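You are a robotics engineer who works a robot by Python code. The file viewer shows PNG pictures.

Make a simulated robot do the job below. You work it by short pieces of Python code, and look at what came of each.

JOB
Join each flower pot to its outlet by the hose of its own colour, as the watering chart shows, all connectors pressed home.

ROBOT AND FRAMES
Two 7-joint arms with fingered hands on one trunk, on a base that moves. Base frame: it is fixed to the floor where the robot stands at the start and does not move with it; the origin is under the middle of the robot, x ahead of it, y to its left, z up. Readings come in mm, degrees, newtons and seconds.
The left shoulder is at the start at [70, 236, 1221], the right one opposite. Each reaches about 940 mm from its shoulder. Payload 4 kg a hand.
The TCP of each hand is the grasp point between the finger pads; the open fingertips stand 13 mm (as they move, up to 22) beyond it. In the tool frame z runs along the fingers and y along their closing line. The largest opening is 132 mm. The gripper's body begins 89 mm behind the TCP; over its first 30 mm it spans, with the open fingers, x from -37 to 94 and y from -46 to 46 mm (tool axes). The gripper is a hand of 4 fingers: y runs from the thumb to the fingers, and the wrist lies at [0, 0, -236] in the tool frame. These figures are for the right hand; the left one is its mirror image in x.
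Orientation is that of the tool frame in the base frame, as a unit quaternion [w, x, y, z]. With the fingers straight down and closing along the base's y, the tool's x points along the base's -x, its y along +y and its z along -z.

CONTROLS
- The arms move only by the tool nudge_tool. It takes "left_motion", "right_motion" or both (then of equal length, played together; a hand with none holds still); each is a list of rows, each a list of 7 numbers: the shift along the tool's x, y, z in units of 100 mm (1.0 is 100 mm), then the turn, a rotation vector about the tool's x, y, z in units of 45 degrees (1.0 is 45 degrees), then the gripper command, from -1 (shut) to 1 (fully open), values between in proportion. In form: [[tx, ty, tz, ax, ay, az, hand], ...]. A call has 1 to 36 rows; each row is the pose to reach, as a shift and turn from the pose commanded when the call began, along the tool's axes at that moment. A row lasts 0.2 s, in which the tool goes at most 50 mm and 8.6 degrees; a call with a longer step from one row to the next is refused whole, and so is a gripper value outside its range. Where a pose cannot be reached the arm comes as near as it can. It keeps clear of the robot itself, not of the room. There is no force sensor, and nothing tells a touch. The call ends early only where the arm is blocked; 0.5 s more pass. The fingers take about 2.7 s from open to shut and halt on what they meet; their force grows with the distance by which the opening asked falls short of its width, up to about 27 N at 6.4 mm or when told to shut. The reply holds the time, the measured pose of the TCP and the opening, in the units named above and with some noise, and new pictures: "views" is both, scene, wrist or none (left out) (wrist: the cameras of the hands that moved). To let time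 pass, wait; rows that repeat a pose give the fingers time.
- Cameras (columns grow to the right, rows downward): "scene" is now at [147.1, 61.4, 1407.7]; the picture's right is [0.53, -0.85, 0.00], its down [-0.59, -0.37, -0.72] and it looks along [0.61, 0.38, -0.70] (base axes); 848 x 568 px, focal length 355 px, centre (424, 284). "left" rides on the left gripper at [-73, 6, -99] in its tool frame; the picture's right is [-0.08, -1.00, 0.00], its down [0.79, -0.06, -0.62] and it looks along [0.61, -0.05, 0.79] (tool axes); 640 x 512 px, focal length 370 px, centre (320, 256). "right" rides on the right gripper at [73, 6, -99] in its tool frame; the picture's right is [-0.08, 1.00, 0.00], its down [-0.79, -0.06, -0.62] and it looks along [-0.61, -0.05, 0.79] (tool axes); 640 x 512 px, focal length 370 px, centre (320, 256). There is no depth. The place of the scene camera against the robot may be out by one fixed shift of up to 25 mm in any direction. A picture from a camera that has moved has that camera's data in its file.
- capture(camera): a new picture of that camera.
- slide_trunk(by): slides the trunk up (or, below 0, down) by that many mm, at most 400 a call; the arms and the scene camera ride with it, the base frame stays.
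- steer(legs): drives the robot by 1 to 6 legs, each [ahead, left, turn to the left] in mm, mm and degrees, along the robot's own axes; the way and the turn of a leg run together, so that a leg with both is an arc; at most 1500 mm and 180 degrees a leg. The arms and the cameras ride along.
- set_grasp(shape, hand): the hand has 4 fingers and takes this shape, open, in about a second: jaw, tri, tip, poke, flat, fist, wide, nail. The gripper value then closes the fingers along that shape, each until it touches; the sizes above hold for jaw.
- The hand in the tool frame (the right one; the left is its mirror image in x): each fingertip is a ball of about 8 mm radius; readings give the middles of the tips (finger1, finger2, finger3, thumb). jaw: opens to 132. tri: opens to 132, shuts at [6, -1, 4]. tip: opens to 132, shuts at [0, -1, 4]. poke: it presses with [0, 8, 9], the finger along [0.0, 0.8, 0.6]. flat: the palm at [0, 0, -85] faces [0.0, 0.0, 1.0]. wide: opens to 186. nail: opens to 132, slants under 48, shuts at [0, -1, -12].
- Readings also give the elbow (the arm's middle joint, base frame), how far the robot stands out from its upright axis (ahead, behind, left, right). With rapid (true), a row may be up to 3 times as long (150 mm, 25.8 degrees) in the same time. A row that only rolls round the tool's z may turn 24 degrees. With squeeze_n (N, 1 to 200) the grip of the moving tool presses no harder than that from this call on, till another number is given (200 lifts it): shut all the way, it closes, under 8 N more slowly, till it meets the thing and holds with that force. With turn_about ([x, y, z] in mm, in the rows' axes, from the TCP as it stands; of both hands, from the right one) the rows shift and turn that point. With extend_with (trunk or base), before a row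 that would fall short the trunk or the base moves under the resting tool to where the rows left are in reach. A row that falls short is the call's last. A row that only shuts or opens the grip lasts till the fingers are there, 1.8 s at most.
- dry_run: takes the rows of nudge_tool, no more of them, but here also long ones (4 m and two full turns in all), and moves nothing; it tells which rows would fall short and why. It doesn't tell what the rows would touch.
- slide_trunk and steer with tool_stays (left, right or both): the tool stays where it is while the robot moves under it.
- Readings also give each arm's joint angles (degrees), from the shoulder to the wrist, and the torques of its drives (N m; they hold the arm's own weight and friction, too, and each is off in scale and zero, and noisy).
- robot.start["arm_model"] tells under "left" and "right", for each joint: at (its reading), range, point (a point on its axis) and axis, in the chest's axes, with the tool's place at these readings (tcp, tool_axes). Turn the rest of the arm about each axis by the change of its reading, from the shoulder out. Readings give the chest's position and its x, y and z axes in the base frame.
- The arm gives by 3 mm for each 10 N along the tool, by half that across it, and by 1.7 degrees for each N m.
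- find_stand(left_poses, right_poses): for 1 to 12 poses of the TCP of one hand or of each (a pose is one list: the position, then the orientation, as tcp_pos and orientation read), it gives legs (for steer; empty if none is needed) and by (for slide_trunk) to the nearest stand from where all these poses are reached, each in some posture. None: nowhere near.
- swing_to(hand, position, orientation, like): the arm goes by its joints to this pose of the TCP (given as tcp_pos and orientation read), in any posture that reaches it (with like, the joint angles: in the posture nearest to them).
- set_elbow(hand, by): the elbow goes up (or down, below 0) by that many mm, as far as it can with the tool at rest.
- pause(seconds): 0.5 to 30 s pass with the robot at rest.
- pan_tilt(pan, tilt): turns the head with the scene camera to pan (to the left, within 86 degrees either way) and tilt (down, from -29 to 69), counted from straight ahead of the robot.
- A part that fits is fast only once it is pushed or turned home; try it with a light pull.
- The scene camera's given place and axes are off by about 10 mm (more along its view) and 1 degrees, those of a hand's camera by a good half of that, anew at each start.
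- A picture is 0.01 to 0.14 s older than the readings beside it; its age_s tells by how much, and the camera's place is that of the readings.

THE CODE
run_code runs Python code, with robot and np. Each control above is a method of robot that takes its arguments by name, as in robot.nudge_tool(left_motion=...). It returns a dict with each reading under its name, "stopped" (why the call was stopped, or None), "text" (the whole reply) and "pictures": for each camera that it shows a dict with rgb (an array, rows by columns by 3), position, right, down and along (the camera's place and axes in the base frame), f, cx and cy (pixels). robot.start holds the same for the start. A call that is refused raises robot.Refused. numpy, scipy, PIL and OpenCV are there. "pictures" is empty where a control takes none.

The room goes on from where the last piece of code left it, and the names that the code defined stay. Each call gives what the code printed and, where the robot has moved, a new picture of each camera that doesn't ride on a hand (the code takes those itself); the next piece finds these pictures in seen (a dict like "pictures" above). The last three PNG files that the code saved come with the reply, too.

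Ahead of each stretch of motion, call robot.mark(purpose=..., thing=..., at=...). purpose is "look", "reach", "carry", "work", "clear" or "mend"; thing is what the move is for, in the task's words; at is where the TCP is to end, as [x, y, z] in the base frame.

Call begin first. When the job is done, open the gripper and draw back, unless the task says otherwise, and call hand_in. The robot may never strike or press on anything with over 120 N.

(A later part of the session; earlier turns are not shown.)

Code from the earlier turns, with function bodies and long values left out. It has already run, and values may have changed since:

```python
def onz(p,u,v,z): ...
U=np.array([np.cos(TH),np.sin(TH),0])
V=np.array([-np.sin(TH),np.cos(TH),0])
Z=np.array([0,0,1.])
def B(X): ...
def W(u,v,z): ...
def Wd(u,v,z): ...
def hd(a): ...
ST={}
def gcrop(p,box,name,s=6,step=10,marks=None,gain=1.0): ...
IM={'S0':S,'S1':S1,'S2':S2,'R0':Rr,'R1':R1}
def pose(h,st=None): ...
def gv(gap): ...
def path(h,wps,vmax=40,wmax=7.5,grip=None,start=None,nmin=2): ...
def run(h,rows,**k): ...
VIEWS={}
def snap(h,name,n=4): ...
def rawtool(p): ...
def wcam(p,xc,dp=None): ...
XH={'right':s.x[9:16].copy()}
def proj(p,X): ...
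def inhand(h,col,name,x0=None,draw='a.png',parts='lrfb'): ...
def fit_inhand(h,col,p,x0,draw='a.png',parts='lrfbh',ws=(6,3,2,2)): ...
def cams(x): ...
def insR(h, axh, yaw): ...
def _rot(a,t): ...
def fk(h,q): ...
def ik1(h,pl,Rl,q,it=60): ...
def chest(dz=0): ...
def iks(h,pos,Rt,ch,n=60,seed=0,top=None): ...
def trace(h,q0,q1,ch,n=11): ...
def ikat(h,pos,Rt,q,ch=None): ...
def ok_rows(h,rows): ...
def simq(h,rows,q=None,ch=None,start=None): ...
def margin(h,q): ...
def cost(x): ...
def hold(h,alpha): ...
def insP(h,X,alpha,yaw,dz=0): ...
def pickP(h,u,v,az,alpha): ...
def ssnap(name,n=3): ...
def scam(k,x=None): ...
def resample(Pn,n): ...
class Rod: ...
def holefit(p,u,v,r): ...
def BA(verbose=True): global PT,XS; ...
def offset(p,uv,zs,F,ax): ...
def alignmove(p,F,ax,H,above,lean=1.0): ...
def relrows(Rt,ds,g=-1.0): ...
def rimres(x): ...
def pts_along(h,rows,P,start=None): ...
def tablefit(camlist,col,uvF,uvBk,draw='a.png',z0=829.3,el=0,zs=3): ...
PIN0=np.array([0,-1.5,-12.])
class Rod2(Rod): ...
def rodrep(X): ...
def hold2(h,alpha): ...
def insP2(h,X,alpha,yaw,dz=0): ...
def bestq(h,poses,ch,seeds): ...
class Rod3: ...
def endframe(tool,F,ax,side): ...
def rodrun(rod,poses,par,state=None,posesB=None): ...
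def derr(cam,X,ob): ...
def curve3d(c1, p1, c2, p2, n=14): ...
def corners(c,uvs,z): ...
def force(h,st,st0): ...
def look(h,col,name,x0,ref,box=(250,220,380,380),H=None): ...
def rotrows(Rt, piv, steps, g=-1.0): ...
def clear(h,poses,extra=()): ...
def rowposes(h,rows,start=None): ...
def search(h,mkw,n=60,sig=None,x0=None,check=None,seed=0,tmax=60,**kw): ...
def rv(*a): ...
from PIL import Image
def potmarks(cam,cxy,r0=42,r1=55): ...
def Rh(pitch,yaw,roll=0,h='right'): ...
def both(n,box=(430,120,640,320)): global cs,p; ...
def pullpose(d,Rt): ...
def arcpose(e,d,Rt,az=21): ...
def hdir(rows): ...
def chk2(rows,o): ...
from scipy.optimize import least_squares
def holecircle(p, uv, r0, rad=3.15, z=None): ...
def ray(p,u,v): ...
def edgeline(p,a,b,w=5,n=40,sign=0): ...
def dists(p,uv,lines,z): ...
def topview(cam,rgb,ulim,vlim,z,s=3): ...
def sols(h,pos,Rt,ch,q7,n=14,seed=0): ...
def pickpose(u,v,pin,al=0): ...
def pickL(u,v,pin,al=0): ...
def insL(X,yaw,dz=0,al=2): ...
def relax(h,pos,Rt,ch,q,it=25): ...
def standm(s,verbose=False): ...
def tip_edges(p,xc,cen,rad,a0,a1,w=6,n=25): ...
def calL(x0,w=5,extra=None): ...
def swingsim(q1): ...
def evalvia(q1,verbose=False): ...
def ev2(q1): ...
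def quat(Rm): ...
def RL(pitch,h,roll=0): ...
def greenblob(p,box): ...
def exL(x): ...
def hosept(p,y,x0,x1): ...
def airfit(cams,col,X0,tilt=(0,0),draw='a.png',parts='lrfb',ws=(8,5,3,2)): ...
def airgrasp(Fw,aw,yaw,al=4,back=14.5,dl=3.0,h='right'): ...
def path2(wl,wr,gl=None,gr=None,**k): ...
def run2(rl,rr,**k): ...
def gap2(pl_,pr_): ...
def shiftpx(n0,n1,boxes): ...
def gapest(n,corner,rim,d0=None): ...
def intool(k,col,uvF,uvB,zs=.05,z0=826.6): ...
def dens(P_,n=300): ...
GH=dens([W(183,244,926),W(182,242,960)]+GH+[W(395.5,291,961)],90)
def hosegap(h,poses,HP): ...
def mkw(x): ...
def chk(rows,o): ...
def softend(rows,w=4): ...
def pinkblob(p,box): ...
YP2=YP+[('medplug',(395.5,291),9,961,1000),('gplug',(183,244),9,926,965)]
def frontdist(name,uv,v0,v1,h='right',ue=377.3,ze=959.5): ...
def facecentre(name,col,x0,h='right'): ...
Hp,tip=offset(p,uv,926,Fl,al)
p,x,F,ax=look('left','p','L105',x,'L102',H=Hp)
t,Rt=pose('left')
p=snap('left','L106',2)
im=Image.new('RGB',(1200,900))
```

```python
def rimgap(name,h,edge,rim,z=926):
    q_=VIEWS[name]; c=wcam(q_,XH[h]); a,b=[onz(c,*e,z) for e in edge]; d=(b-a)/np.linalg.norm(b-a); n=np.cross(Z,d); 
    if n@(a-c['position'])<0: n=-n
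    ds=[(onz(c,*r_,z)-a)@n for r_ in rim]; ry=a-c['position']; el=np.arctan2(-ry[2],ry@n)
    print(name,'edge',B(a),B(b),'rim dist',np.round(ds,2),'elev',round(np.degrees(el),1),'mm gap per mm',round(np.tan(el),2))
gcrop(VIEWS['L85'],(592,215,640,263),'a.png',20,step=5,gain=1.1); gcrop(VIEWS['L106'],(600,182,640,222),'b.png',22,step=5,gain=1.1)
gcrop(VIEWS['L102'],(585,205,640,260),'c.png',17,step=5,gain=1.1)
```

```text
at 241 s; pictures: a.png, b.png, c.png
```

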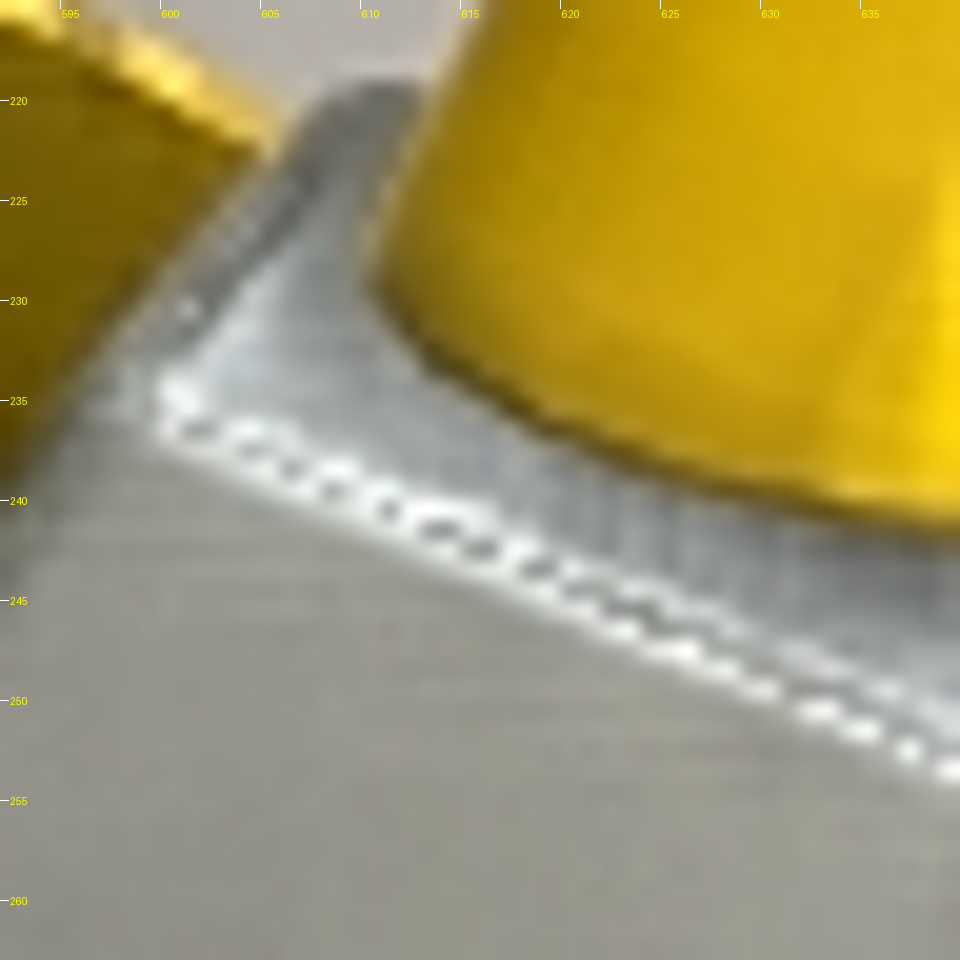

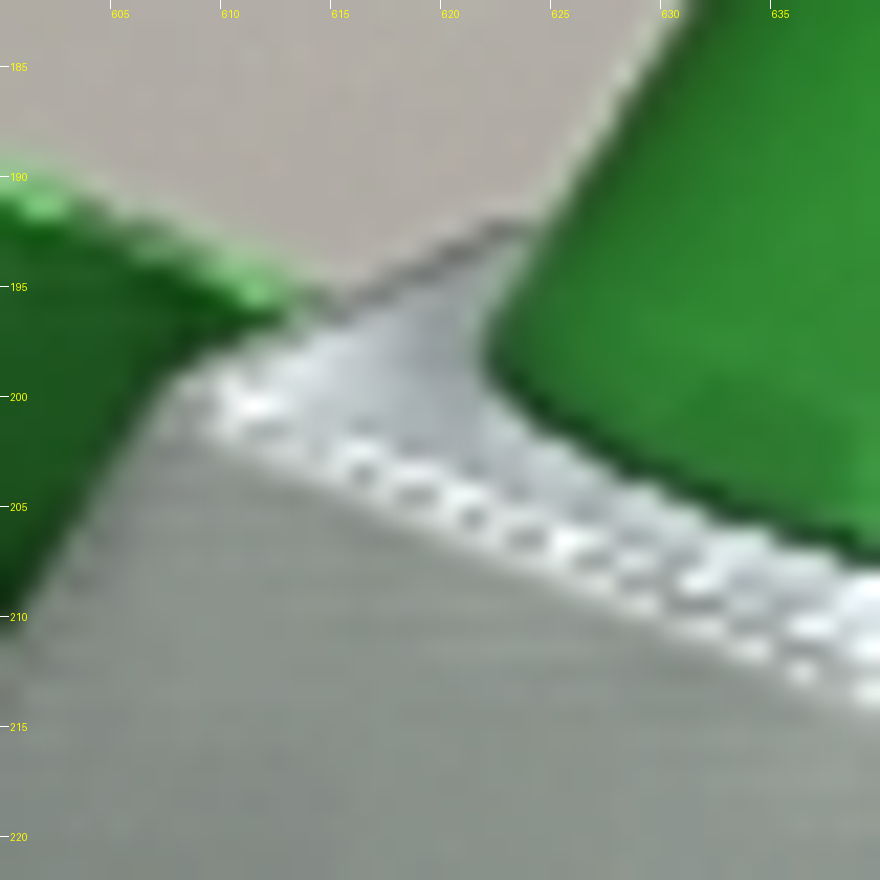

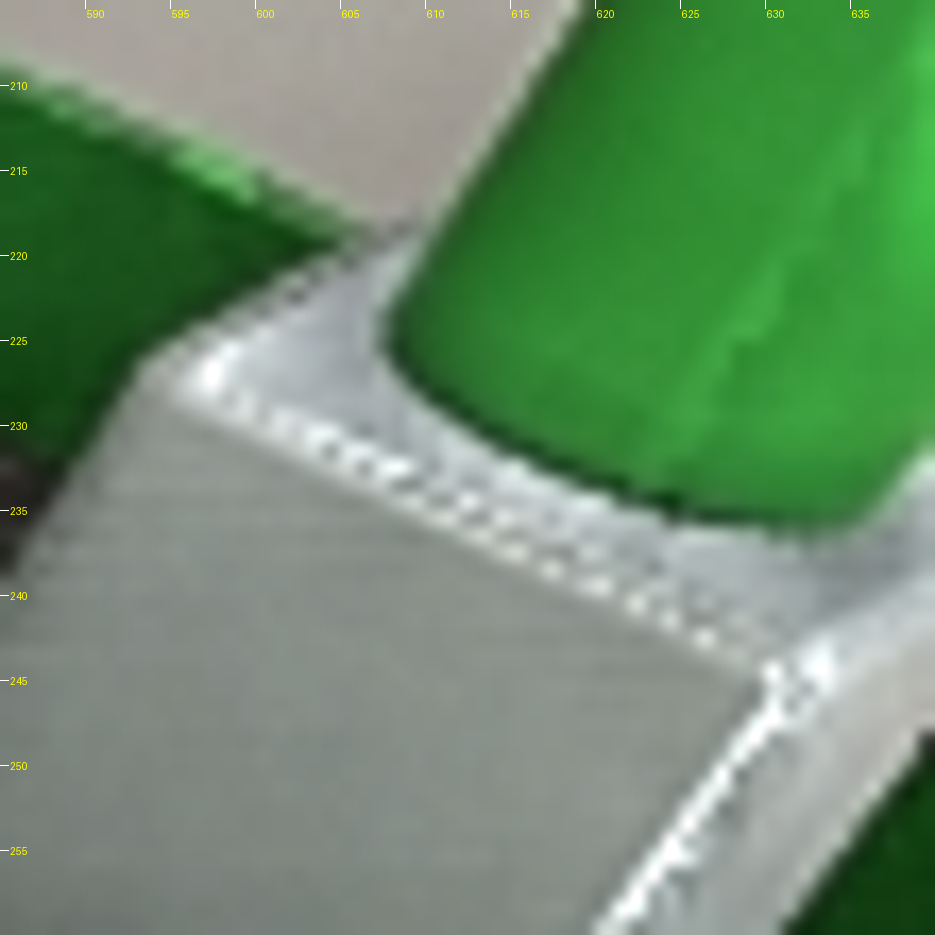

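```python
rimgap('L85','left',[(602,236.4),(634,249.7)],[(615,234.3),(619,236.6),(623,238.3),(628,239.9),(633,241.2)])
rimgap('L106','left',[(612,201.5),(636.5,211.5)],[(625,201.6),(629,203.7),(633,205.6),(638,207.4)])
rimgap('L102','left',[(599,228.7),(628,242.3)],[(611,229.8),(616,232.6),(620,234.3),(625,235.8)])
# earlier near views of the yellow pot connector
for k,v in VIEWS.items():
    if 'tool' in v and v.get('hand') in('left','right'):
        c=wcam(v,XH[v['hand']]); X=W(116,109.3,926); d=np.linalg.norm(X-c['position']); a=proj(c,X)
        if (X-c['position'])@c['along']>0 and 0<a[0]<640 and 0<a[1]<512 and d<330: print(k,v['st']['t'],round(d),np.round(a),v['st'][v['hand']+'_finger_gap'])
```

```text
L85 edge [125.1 126.2 926. ] [113.  125.8 926. ] rim dist [7.  6.3 6.3 6.7 7.4] elev 24.5 mm gap per mm 0.46
L106 edge [189.1 259.5 926. ] [177.3 258.9 926. ] rim dist [7.1 6.4 6.  6.3] elev 19.6 mm gap per mm 0.36
L102 edge [188.3 258.5 926. ] [173.5 257.9 926. ] rim dist [5.4 4.8 5.  6. ] elev 23.4 mm gap per mm 0.43
R9 25.5 164 [328. 342.] 7.5
R10 27.9 140 [320. 291.] 7.6
R11 29.4 129 [318. 255.] 0.0
R12 29.4 129 [318. 255.] 0.0
R13 35.4 188 [133. 401.] 130.6
R18 42.2 144 [ 51. 480.] 10.8
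R24 58.3 136 [322. 393.] 8.1
R25 59.4 117 [319. 358.] 7.8
R26 60.8 118 [315. 314.] 5.5
R27 60.8 118 [315. 314.] 5.5
R28 61.7 116 [317. 317.] 5.6
R29 63.0 114 [318. 307.] 5.6
R30 63.8 112 [316. 294.] 5.5
R72 173.9 311 [365. 313.] 35.9
L73 177.0 224 [605. 267.] 5.4
L74 178.3 223 [619. 252.] 5.3
L75 179.6 220 [627. 237.] 5.6
L76 180.1 220 [631. 237.] 5.6
L77 181.5 219 [626. 240.] 5.6
L78 182.3 220 [620. 238.] 5.6
L79 183.2 222 [628. 249.] 5.7
L80 184.0 220 [623. 242.] 5.7
L81 184.8 219 [631. 235.] 5.6
L82 185.7 218 [628. 235.] 5.2
L83 186.8 218 [629. 233.] 5.4
L84 187.3 218 [632. 233.] 5.5
L85 189.2 218 [634. 232.] 34.4
R89 204.6 311 [365. 313.] 35.9
R101 233.6 318 [407. 286.] 35.0
at 241 s; pictures: none, as the robot has not moved
```

```python
pr=snap('right','R106',4); pr['tool']=rawtool(pr)
im=Image.new('RGB',(1500,900))
im.paste(gcrop(VIEWS['L73'],(565,200,640,300),None,9,gain=1.1),(0,0)); im.paste(gcrop(VIEWS['R89'],(335,280,395,345),None,13,step=5,gain=1.1),(700,0)); im.save('a.png')
cA=wcam(VIEWS['L73'],XH['left']); cA['rgb']=VIEWS['L73']['rgb']; cB=wcam(VIEWS['R89'],XH['right']); cB['rgb']=VIEWS['R89']['rgb']
FA,aA=airfit([cA],'y',W(116,112,926),draw='b.png'); FB,aB=airfit([cB],'y',onz(cB,361.5,314.5,926),draw='c.png')
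print(proj(cA,FA),proj(cB,FB))
```

```text
face [117.1, 113.4, 927.9, -7.9, -7.6] sd [0.08, 0.67, 0.42, 0.3, 1.88] rms 0.23
face [119.0, 111.3, 921.3, -8.9, -3.5] sd [1.19, 0.65, 2.59, 1.73, 0.75] rms 0.21
[602.3 266.4] [361.2 313.7]
at 241 s; pictures: a.png, b.png, c.png
```

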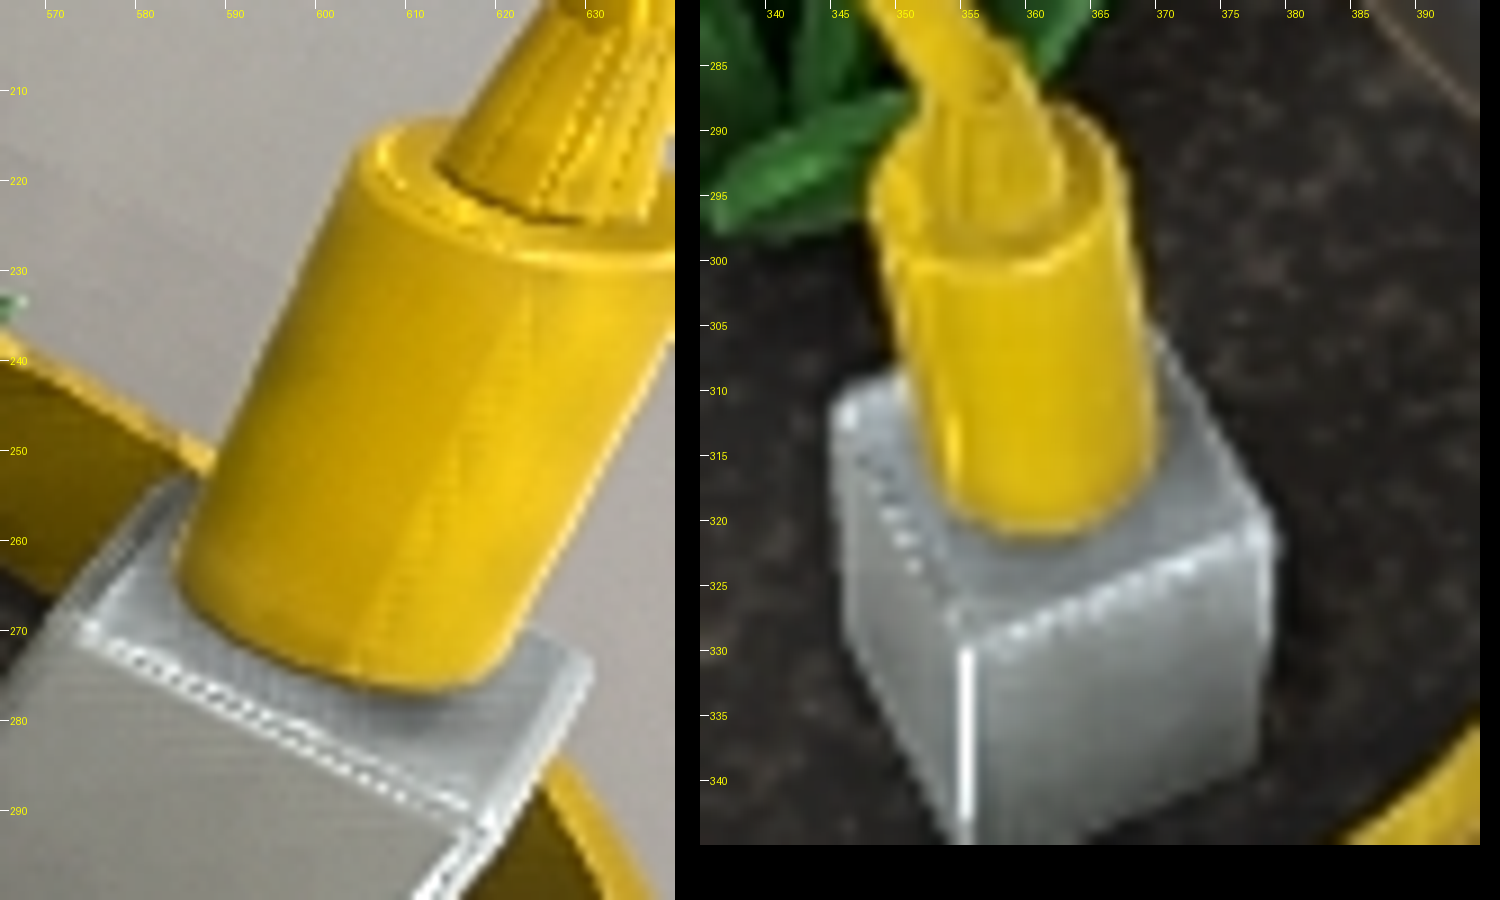

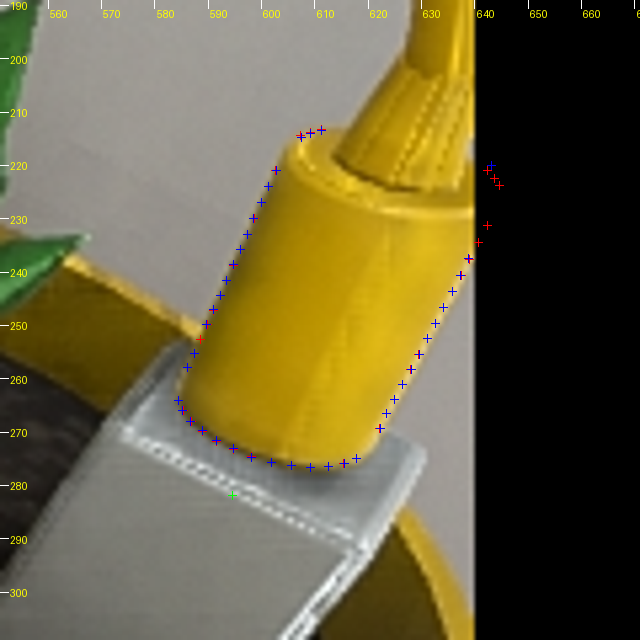

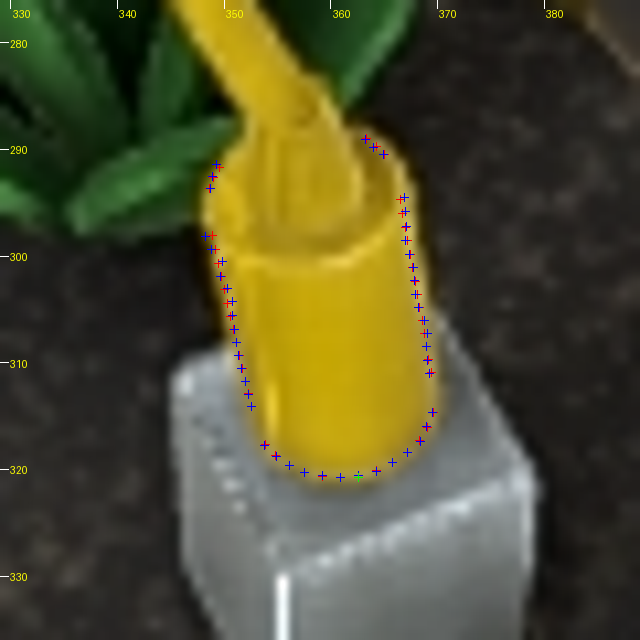

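```python
for k in ['R24','R25','R26','R28','R29','R30','R31']:
    v=VIEWS[k]; h=v['hand']; t,Rt=v['tool'] if 'tool' in v else pose(h,v['st']); zz=Rt[:,2]; print(k,B(t),'heading',round(np.degrees(np.arctan2(zz@V,zz@U))),'pitch',round(np.degrees(-np.arcsin(zz[2]))),v['st'][h+'_joint angles'],v['st']['t'],B(v['st']['chest position']),v['st']['robot x, y, heading'])
def sockfit(name,corners,face_uv,half=10.0,zc=925.6):
    v=VIEWS[name]; c=wcam(v,XH[v['hand']])
    def cs_(x): 
        a=np.radians(x[3]); e1=Wd(np.cos(a),np.sin(a),0); e2=np.cross(Z,e1); return W(*x[:3]),e1,e2
    def res(x):
        C,e1,e2=cs_(x); return np.r_[np.concatenate([proj(c,C+half*(s1*e1+s2*e2)-Z*.4)-np.array(uv) for (s1,s2),uv in corners.items()]),(x[2]-926)/1.5]
    X0=B(onz(c,*np.mean(list(corners.values()),0),926)); s=least_squares(res,[X0[0],X0[1],926,0]); C=W(*s.x[:3])
    J=np.column_stack([proj(c,C+e)-proj(c,C) for e in (U,V,Z)]); r=np.array(face_uv)-proj(c,C)
    print(name,'socket',s.x.round(1),'rms',np.std(s.fun).round(2),'offset px',r.round(2)); return J,r
J1,r1=sockfit('L73',{(1,1):(574.5,270),(-1,1):(618.7,291.5),(-1,-1):(629.5,273.7),(1,-1):(585.3,254)},(602.3,266.4))
J2,r2=sockfit('R89',{(1,1):(346,311),(-1,1):(355.5,329.5),(-1,-1):(378.2,320.5)},(361.2,313.7))
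print('yellow du,dv,dz',np.linalg.lstsq(np.vstack([J1,J2]),np.r_[r1,r2],rcond=None)[0].round(2),'| side view alone, dv=0:',np.linalg.solve(J1[:,[0,2]],r1).round(2))
cG=wcam(VIEWS['L102'],XH['left']); cG['rgb']=VIEWS['L102']['rgb']; FG,aG=airfit([cG],'g',W(183,246,926),draw='b.png'); print(proj(cG,FG))
gcrop(VIEWS['L102'],(580,180,640,260),'a.png',12,step=5,gain=1.1)
```

```text
R24 [129.7  92.6 974.6] heading -44 pitch 7 [120.0, 66.6, -124.4, 107.4, -25.0, -62.3, -145.1] 58.3 [-442.5  745.4 1024.4] [34.3, 244.8, 4.6]
R25 [129.9  93.7 952.5] heading -44 pitch 7 [119.2, 66.4, -128.0, 107.6, -18.6, -63.5, -147.5] 59.4 [-442.5  745.4 1024.4] [34.3, 244.8, 4.6]
R26 [120.7 101.8 946.6] heading -44 pitch 7 [119.2, 67.1, -129.1, 109.8, -16.9, -65.3, -148.2] 60.8 [-442.8  745.9 1024.4] [34.3, 244.8, 4.6]
R28 [122.6 100.9 945.6] heading -44 pitch 7 [118.9, 66.8, -129.0, 109.5, -16.9, -65.3, -148.1] 61.7 [-443.   745.8 1024.4] [34.2, 244.8, 4.6]
R29 [120.9 103.3 942.9] heading -44 pitch 1 [124.4, 62.5, -146.3, 109.7, 9.2, -69.5, -159.7] 63.0 [-443.1  746.  1024.6] [34.3, 244.8, 4.6]
R30 [119.8 104.  938.7] heading -44 pitch 1 [124.3, 62.1, -147.2, 109.6, 10.7, -69.7, -160.0] 63.8 [-444.2  746.6 1022.3] [34.3, 244.8, 4.6]
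R31 [ 71.2 211.3 867.5] heading 93 pitch 80 [123.1, 27.5, -145.8, 52.1, -79.2, 56.2, -92.3] 70.7 [-442.7  744.7 1024.3] [34.2, 244.8, 4.6]
L73 socket [116.  110.5 924.2  -0.3] rms 0.74 offset px [ 0.3 -4.6]
R89 socket [115.2 112.9 925.9  -1.1] rms 0.39 offset px [-0.5 -1.5]
yellow du,dv,dz [0.9 0.  2.1] | side view alone, dv=0: [1.  2.2]
face [181.9, 243.3, 925.2, -1.0, 1.5] sd [0.34, 1.55, 0.56, 0.68, 2.5] rms 0.14
[622.3 228.8]
at 241 s; pictures: b.png, a.png
```

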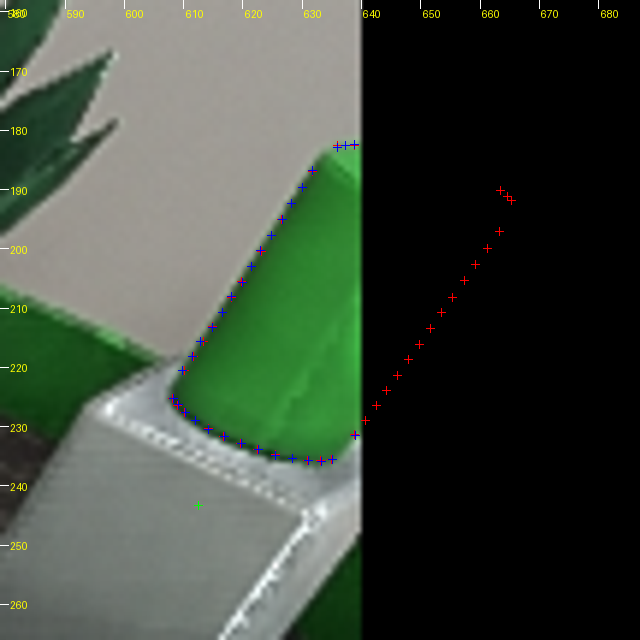

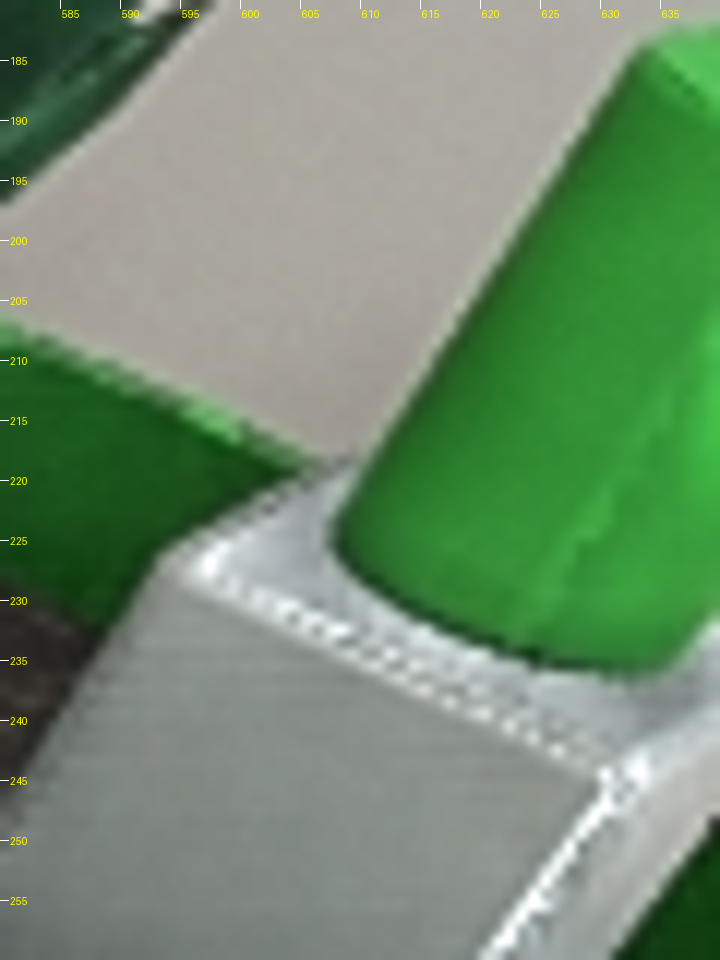

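```python
J3,r3=sockfit('L102',{(1,1):(597,227.5),(-1,1):(632,245)},(622.3,228.8)); print('green control',np.linalg.solve(J3[:,[0,2]],r3).round(2))
J4,r4=sockfit('L73',{(1,1):(574.5,270),(-1,1):(618.7,291.5)},(602.3,266.4)); print('yellow, same corners',np.linalg.solve(J4[:,[0,2]],r4).round(2))
t,Rt=pose('left'); f=Rt[:,2]*[1,1,0]; f/=np.linalg.norm(f)
wl=[(t-f*45+Z*18,Rt),(W(80,545,1050),RL(10,-30))]
rl=path('left',wl); o=simq('left',rl); print(len(rl),[round(margin('left',a[0])) for a in o],clear('left',rowposes('left',rl)[1:],YP2),ok_rows('left',rl))
cR=wcam(pr,XH['right']); gcrop(pr,(370,220,450,330),'a.png',8,marks=[tuple(proj(cR,W(115.6,112,926)))])
Hy=W(115.6,111.5,926)
for pit in (1,3,5):
  for hdg in (-44,-48):
    Rg=Rh(pit,hdg); Pg=Hy+Z*16.5-Rg@(PIN0+np.array([0,0,3.5]))
    rr=path('right',[(Pg-hd(hdg)*50+Z*25,Rg),(Pg,Rg)],vmax=32); o=simq('right',rr); P_=rowposes('right',rr)
    print(pit,hdg,B(Pg),len(rr),[round(margin('right',a[0])) for a in o],o[-1][0].round(),clear('right',P_,YP2[1:]),min(hosegap('right',P_,GH)),ok_rows('right',rr)[0])
```

```text
L102 socket [179.7 245.9 925.3  -7.4] rms 0.72 offset px [-2.4 -3. ]
green control [1.8 1. ]
L73 socket [115.9 110.8 924.6  -1. ] rms 0.91 offset px [-0.1 -4.4]
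yellow, same corners [1.1 2.1]
8 [15, 20, 29, 26, 0, 0, 5, 10] {} (True, 'every row is in reach')
1 -44 [120.7 104.5 942.4] 9 [16, 15, 14, 15, 2, 0, 3, 4, 5] [ 122.   64. -142.  110.   11.  -70. -163.] {'wall': (18, 19), 'ypot sock': (9, 0), 'ypot plant': (8, 3)} 57 True
1 -48 [120.2 104.2 942.4] 9 [16, 15, 14, 15, 11, 4, 13, 11, 11] [ 118.   62. -136.  109.    0.  -75. -156.] {'wall': (23, 19), 'ypot sock': (9, 3), 'ypot plant': (6, 3)} 54 True
3 -44 [120.7 104.5 942.1] 9 [16, 15, 14, 15, 12, 0, 4, 9, 11] [ 118.   66. -135.  110.    3.  -69. -161.] {'wall': (17, 19), 'ypot sock': (9, 0), 'ypot plant': (8, 3)} 57 True
3 -48 [120.2 104.2 942.1] 9 [16, 15, 14, 16, 19, 15, 19, 19, 18] [ 115.   64. -129.  109.   -9.  -74. -153.] {'wall': (22, 19), 'ypot sock': (10, 3), 'ypot plant': (6, 3)} 54 True
5 -44 [120.6 104.5 941.8] 9 [16, 15, 14, 16, 18, 7, 3, 6, 10] [ 110.   69. -122.  110.   -3.  -68. -162.] {'wall': (17, 19), 'ypot sock': (9, 0), 'ypot plant': (8, 3)} 57 True
5 -48 [120.2 104.2 941.8] 9 [16, 15, 15, 16, 20, 25, 24, 23, 22] [ 110.   66. -120.  109.  -17.  -73. -150.] {'wall': (22, 19), 'ypot sock': (10, 3), 'ypot plant': (6, 3)} 54 True
at 241 s; pictures: scene, a.png
```

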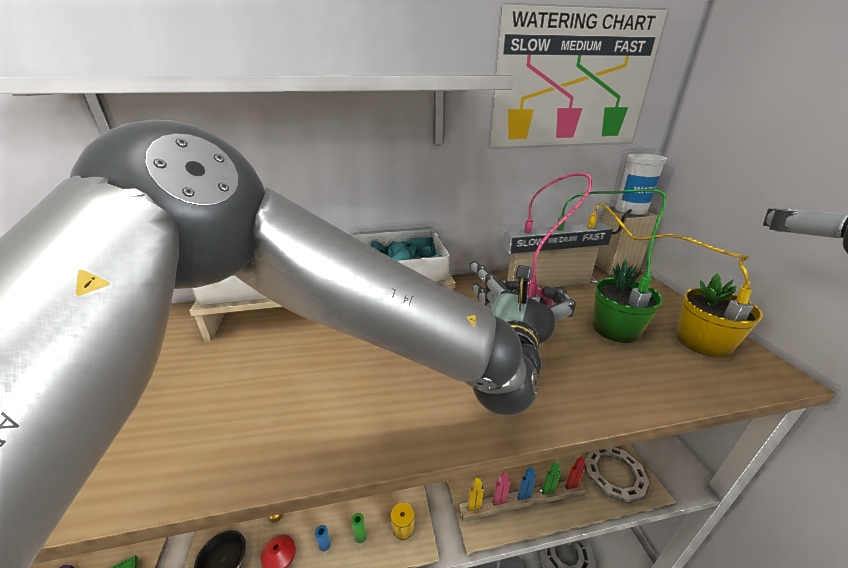

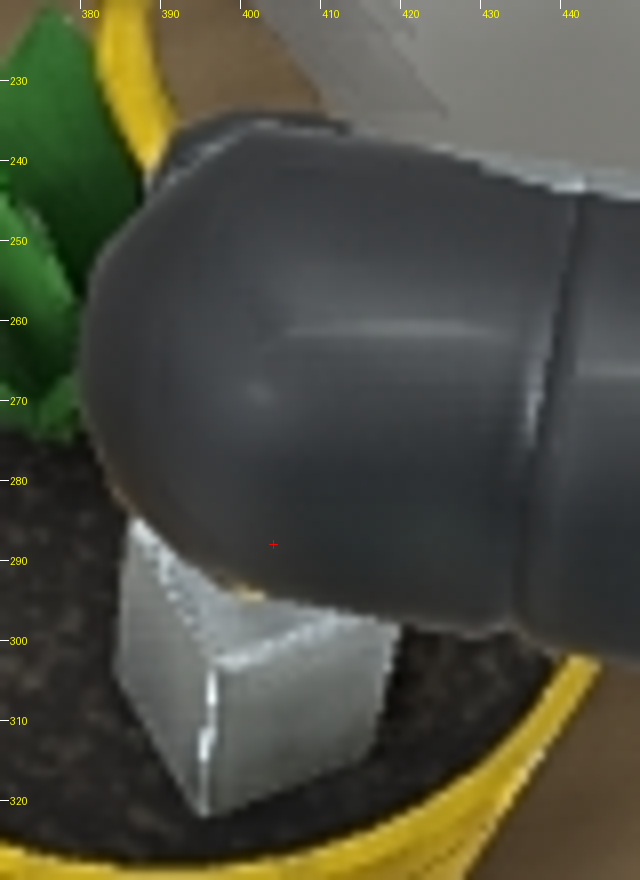

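```python
t,Rt=pose('left'); f=Rt[:,2]*[1,1,0]; f/=np.linalg.norm(f); best=None
for pk in [(80,545,1050),(90,520,1060),(70,520,1040)]:
  for pit,hdg in [(0,-25),(5,-25),(10,-20),(0,-33),(15,-20)]:
    wl=[(t-f*45+Z*18,Rt),(W(*pk),RL(pit,hdg))]; rl_=path('left',wl); o=simq('left',rl_); m=min(margin('left',a[0]) for a in o)
    if best is None or m>best[0]: best=(m,pk,pit,hdg,rl_,o[-1][0].round())
print(best[:4],best[5]); rl=best[4]; ok=ok_rows('left',rl); print(ok,clear('left',rowposes('left',rl)[1:],YP2),min(gap2(rowposes('left',rl),[pose('right')]*len(rl))))
if ok[0] and best[0]>8:
    robot.mark(purpose='clear',thing='pink hose connector in the pink pot socket',at=[float(v) for v in W(*best[1])])
    run('left',rl)
    pl=snap('left','L107',3); pl['tool']=rawtool(pl); Image.fromarray(pl['rgb']).save('a.png')
```

```text
(np.float64(13.43636674191626), (70, 520, 1040), 0, -33) [  68.   11.  -54.  127.  -67.  -91. -151.]
(True, 'every row is in reach') {} 189
t 243.6 stopped None tcp [  68.3  520.2 1039.1] z [0.839, -0.544, -0.003] gap 34.7 
 q [65.3, 8.9, -52.1, 127.4, -68.4, -92.4, -152.5] elbow [  2.5 904.  894.4] chest [-443.   743.8 1022.6] 
 tips [[-23.1, 97.5, -8.4], [-0.1, 25.2, -10.9], [23.2, 102.6, -11.7], [0.0, -27.0, -12.8]] 
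 tau [19.39, -0.77, 5.9, 2.29, 0.71, -0.26, 0.11]
at 244 s; pictures: scene, a.png
```

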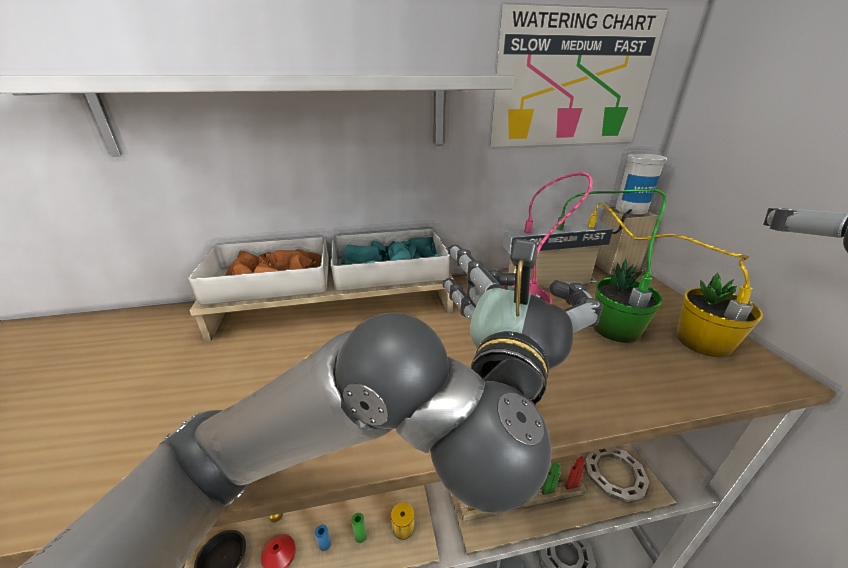

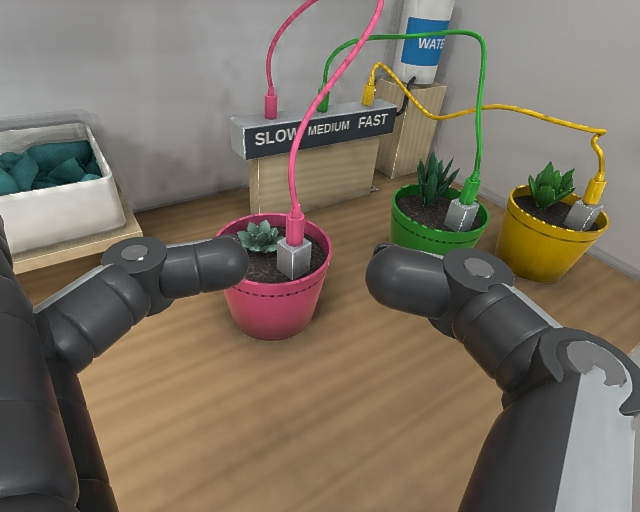

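```python
cs=ssnap('S107',3); El=np.array(ST['left_elbow'],float); d=(El-cs['position']); d/=np.linalg.norm(d); e1=np.cross(d,Z); e1/=np.linalg.norm(e1); e2=np.cross(d,e1)
mk=[]
for r_,col in [(45,(255,0,0)),(60,(0,255,0)),(75,(0,0,255))]:
    mk+=[tuple(proj(cs,El+r_*(np.cos(k)*e1+np.sin(k)*e2)))+(col,) for k in np.linspace(0,2*np.pi,36,endpoint=False)]
gcrop(IM['S107'],(90,360,330,560),'a.png',4,step=20,marks=mk,gain=1.3)
c_,Rc=chest(); pts=fk('left',ST['left_joint angles'])[2]; print([B(c_+Rc@q_).round().tolist() for q_ in pts])
```

```text
[[-337.0, 881.0, 1023.0], [-318.0, 952.0, 1024.0], [-224.0, 944.0, 981.0], [2.0, 899.0, 896.0], [-92.0, 705.0, 1078.0], [-133.0, 649.0, 1041.0], [-87.0, 619.0, 1041.0]]
at 244 s; pictures: a.png
```

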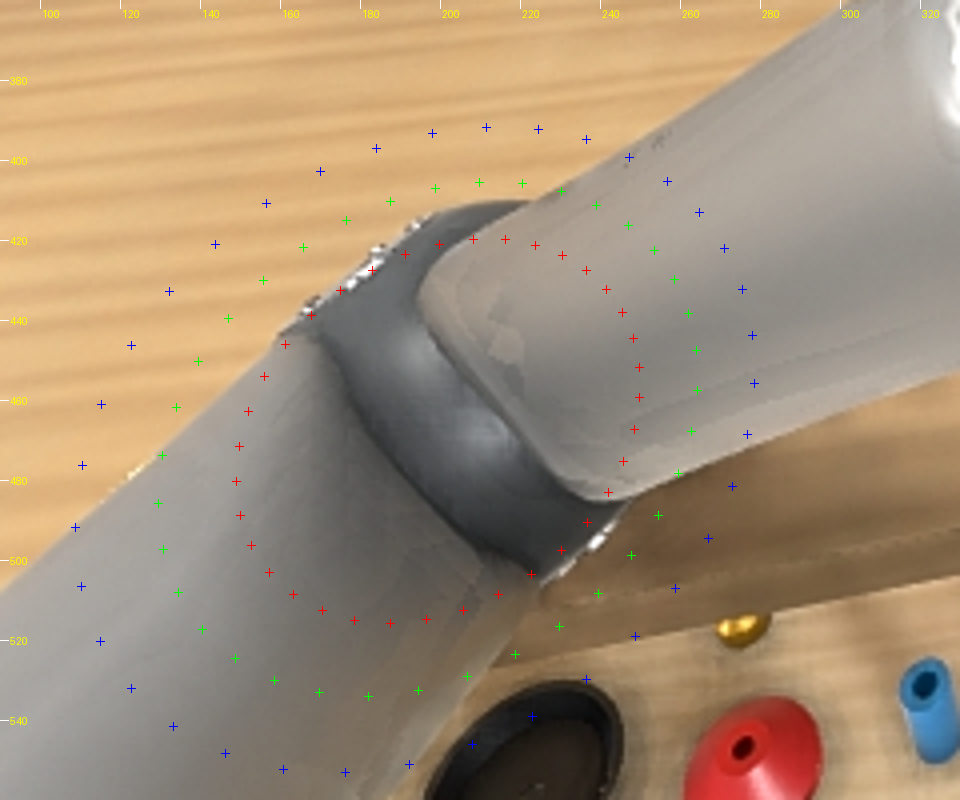

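```python
Hy=W(116.5,111,926); hdg=-47; Rg=Rh(3,hdg); Pg=Hy+Z*16.5-Rg@(PIN0+np.array([0,0,3.5]))
rr=path('right',[(Pg-hd(hdg)*50+Z*25,Rg),(Pg,Rg)],vmax=30); rr=softend(rr,3); o=simq('right',rr); P_=rowposes('right',rr); ok=ok_rows('right',rr)
print(B(Pg),len(rr),[round(margin('right',a[0])) for a in o],[B(a[2]).round().tolist() for a in o][-1],clear('right',P_,YP2[1:]),ok,min(gap2([pose('left')]*len(P_),P_)))
print([(Rm.T@(W(119,112,945)-t_)).round().tolist() for t_,Rm in P_])
```

```text
[121.2 103.8 942.1] 11 [17, 15, 14, 15, 17, 14, 6, 13, 16, 17, 16] [-358.0, 162.0, 1077.0] {'wall': (20, 19), 'ypot sock': (9, 0), 'ypot plant': (6, 3)} (True, 'every row is in reach') 136
[[-124.0, 54.0, 139.0], [-108.0, 45.0, 131.0], [-87.0, 32.0, 118.0], [-68.0, 20.0, 102.0], [-50.0, 10.0, 84.0], [-34.0, 1.0, 64.0], [-19.0, -4.0, 42.0], [-6.0, -4.0, 18.0], [0.0, -4.0, -1.0], [2.0, -4.0, -5.0], [3.0, -4.0, -8.0]]
at 244 s; pictures: scene
```

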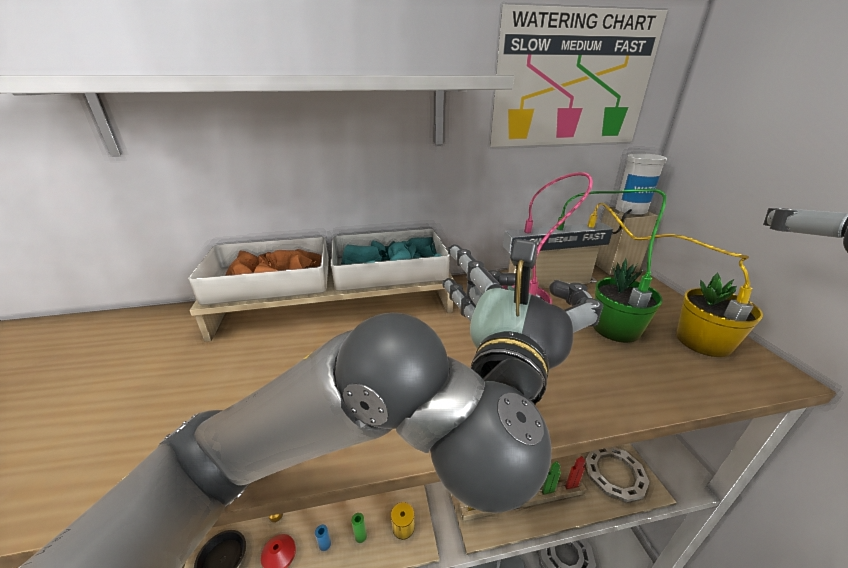

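```python
robot.mark(purpose='mend',thing='yellow hose connector standing proud in the yellow pot socket',at=[float(v) for v in Pg])
run('right',rr)
p=snap('right','R108',2); p['tool']=rawtool(p); Image.fromarray(p['rgb']).save('c.png')
p,x,F,ax=look('right','y','R108',[-14,-3,-9,0,8],'R108',H=W(115.6,111.5,926))
print(B(ST['left_elbow']))
```

```text
t 246.1 stopped None tcp [123.  103.9 942.1] z [0.682, -0.73, -0.047] gap 35.0 
 q [110.9, 66.6, -126.6, 109.2, 4.4, -71.9, -165.7] elbow [-366.5  162.2 1061.8] chest [-441.8  742.5 1025. ] 
 tips [[23.2, 102.8, -11.5], [0.3, 25.3, -10.7], [-22.8, 102.5, -11.4], [-0.1, -27.3, -13.2]] 
 tau [15.47, -4.42, 10.44, -1.6, 1.27, -0.16, -0.09]
in hand: F,alpha,beta [-14.06, -2.49, -11.85, 2.21, 6.98] sd [0.39, 0.04, 0.23, 1.33, 0.41] rms 0.38 | pinch 13.8 behind face, axis offset [-0.34, -2.68, -0.38] pin tip [-23.98, -1.28, -11.47]
force fwd 0.0 left 0.0 up 0.0 | lean fwd -0.5 left -7.1 | face above top 2.2, fwd -1.0 left 2.3
[  2.4 903.1 897.8]
at 246 s; pictures: scene, c.png, b.png, a.png
```

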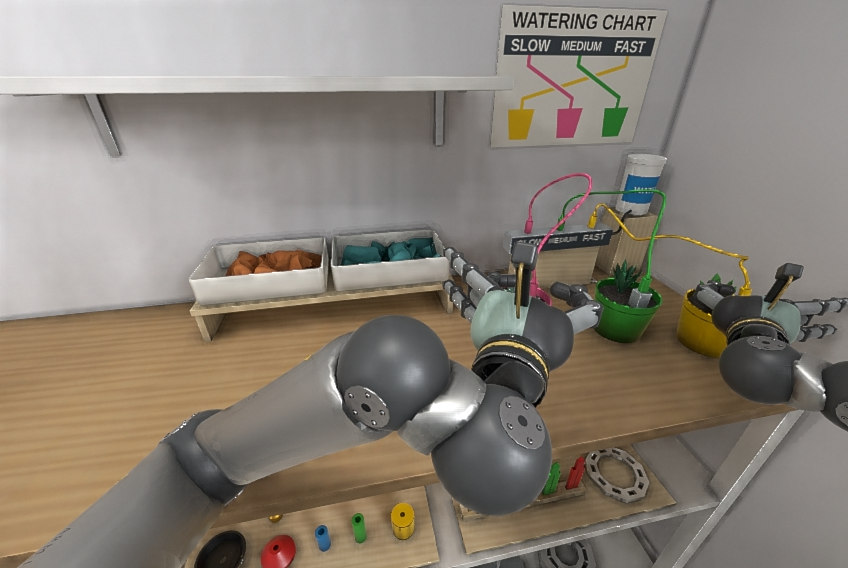

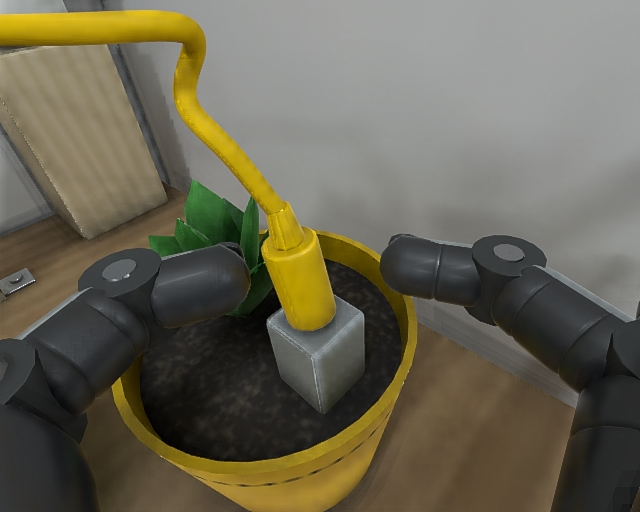

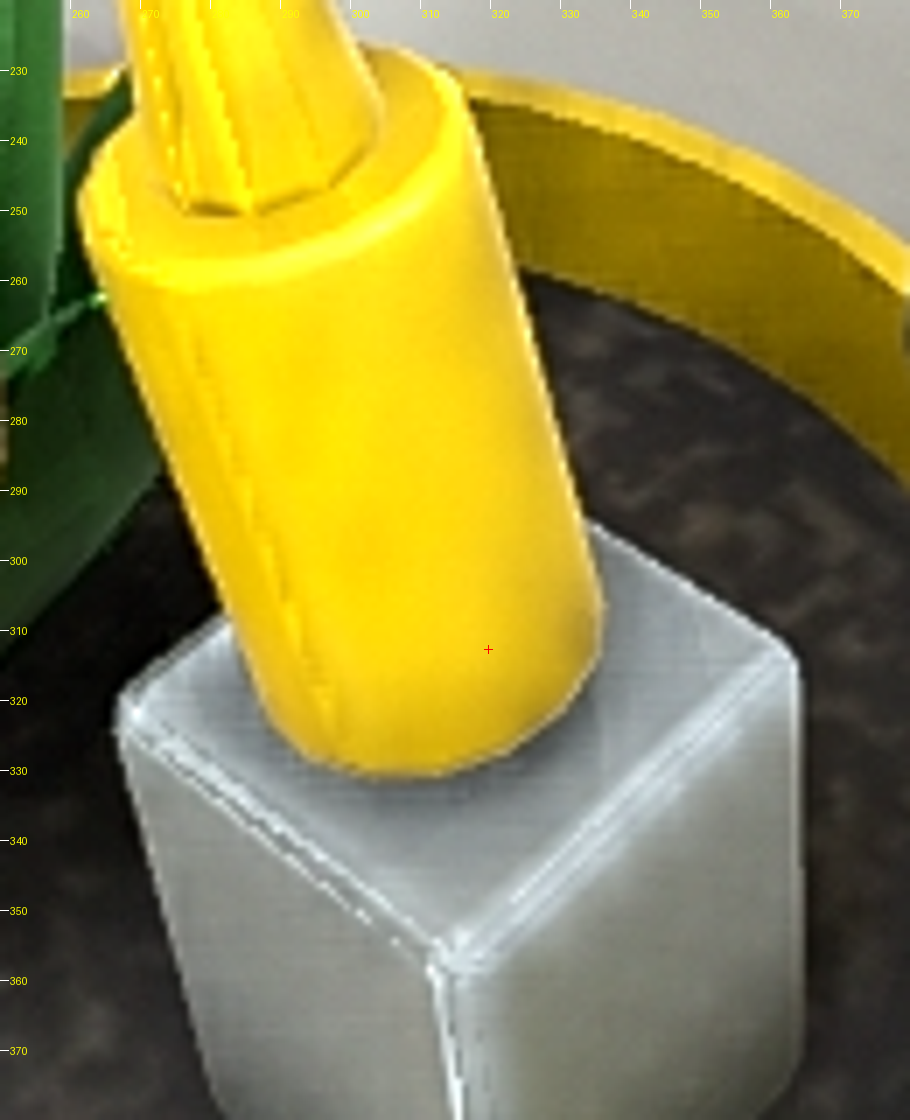

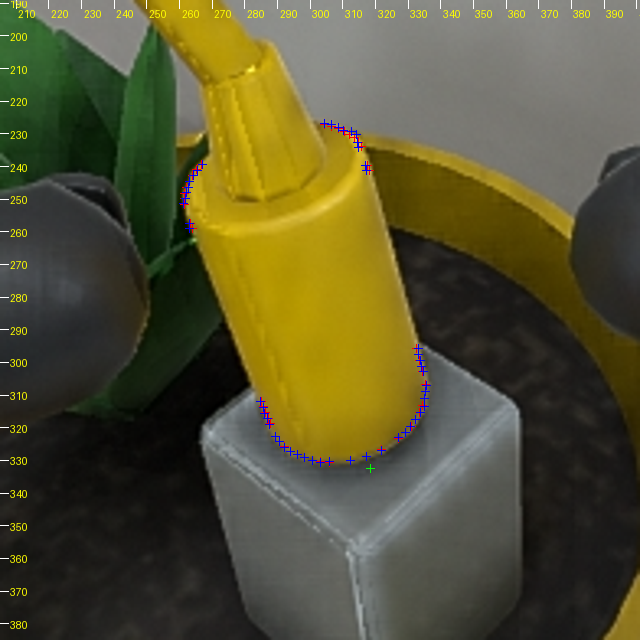

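```python
c=wcam(p,XH['right']); Hy=onz(c,315.5,318.2,926); t,Rt=p['tool']; print(B(Hy),(Rt.T@(Hy-t)).round(1))
t,Rt=pose('right'); d=Rt[:,2]*-3.3+Rt[:,1]*1.0
rows=relrows(Rt,[d],gv(26))+relrows(Rt,[d],gv(18))+relrows(Rt,[d],-1.0)
run('right',rows,squeeze_n=17)
p,x,F,ax=look('right','y','R109',[-14,-2.3,-8.5,3,0],'R108',H=Hy)
```

```text
[115.2 113.8 926. ] [-16.3  -1.4 -12.7]
t 248.7 stopped None tcp [119.7 104.1 942.8] z [0.683, -0.729, -0.047] gap 8.9 
 q [111.2, 67.0, -126.7, 110.0, 4.4, -72.3, -166.0] elbow [-365.7  161.8 1063.7] chest [-442.1  742.7 1025. ] 
 tips [[23.6, 89.6, -1.0], [-0.2, 11.1, -12.1], [-23.0, 80.0, 3.1], [-0.5, -15.0, -12.0]] 
 tau [15.77, -3.29, 10.02, -2.01, 1.27, -0.26, -0.1]
in hand: F,alpha,beta [-15.67, -2.35, -6.65, -1.11, 0.47] sd [0.26, 0.04, 0.16, 1.05, 0.18] rms 0.26 | pinch 15.6 behind face, axis offset [-0.12, -0.98, 5.66] pin tip [-25.67, -2.27, -6.84]
force fwd -0.9 left 0.6 up 0.2 | lean fwd -3.8 left -0.7 | face above top 1.4, fwd 2.6 left -0.6
at 249 s; pictures: scene, b.png, a.png
```

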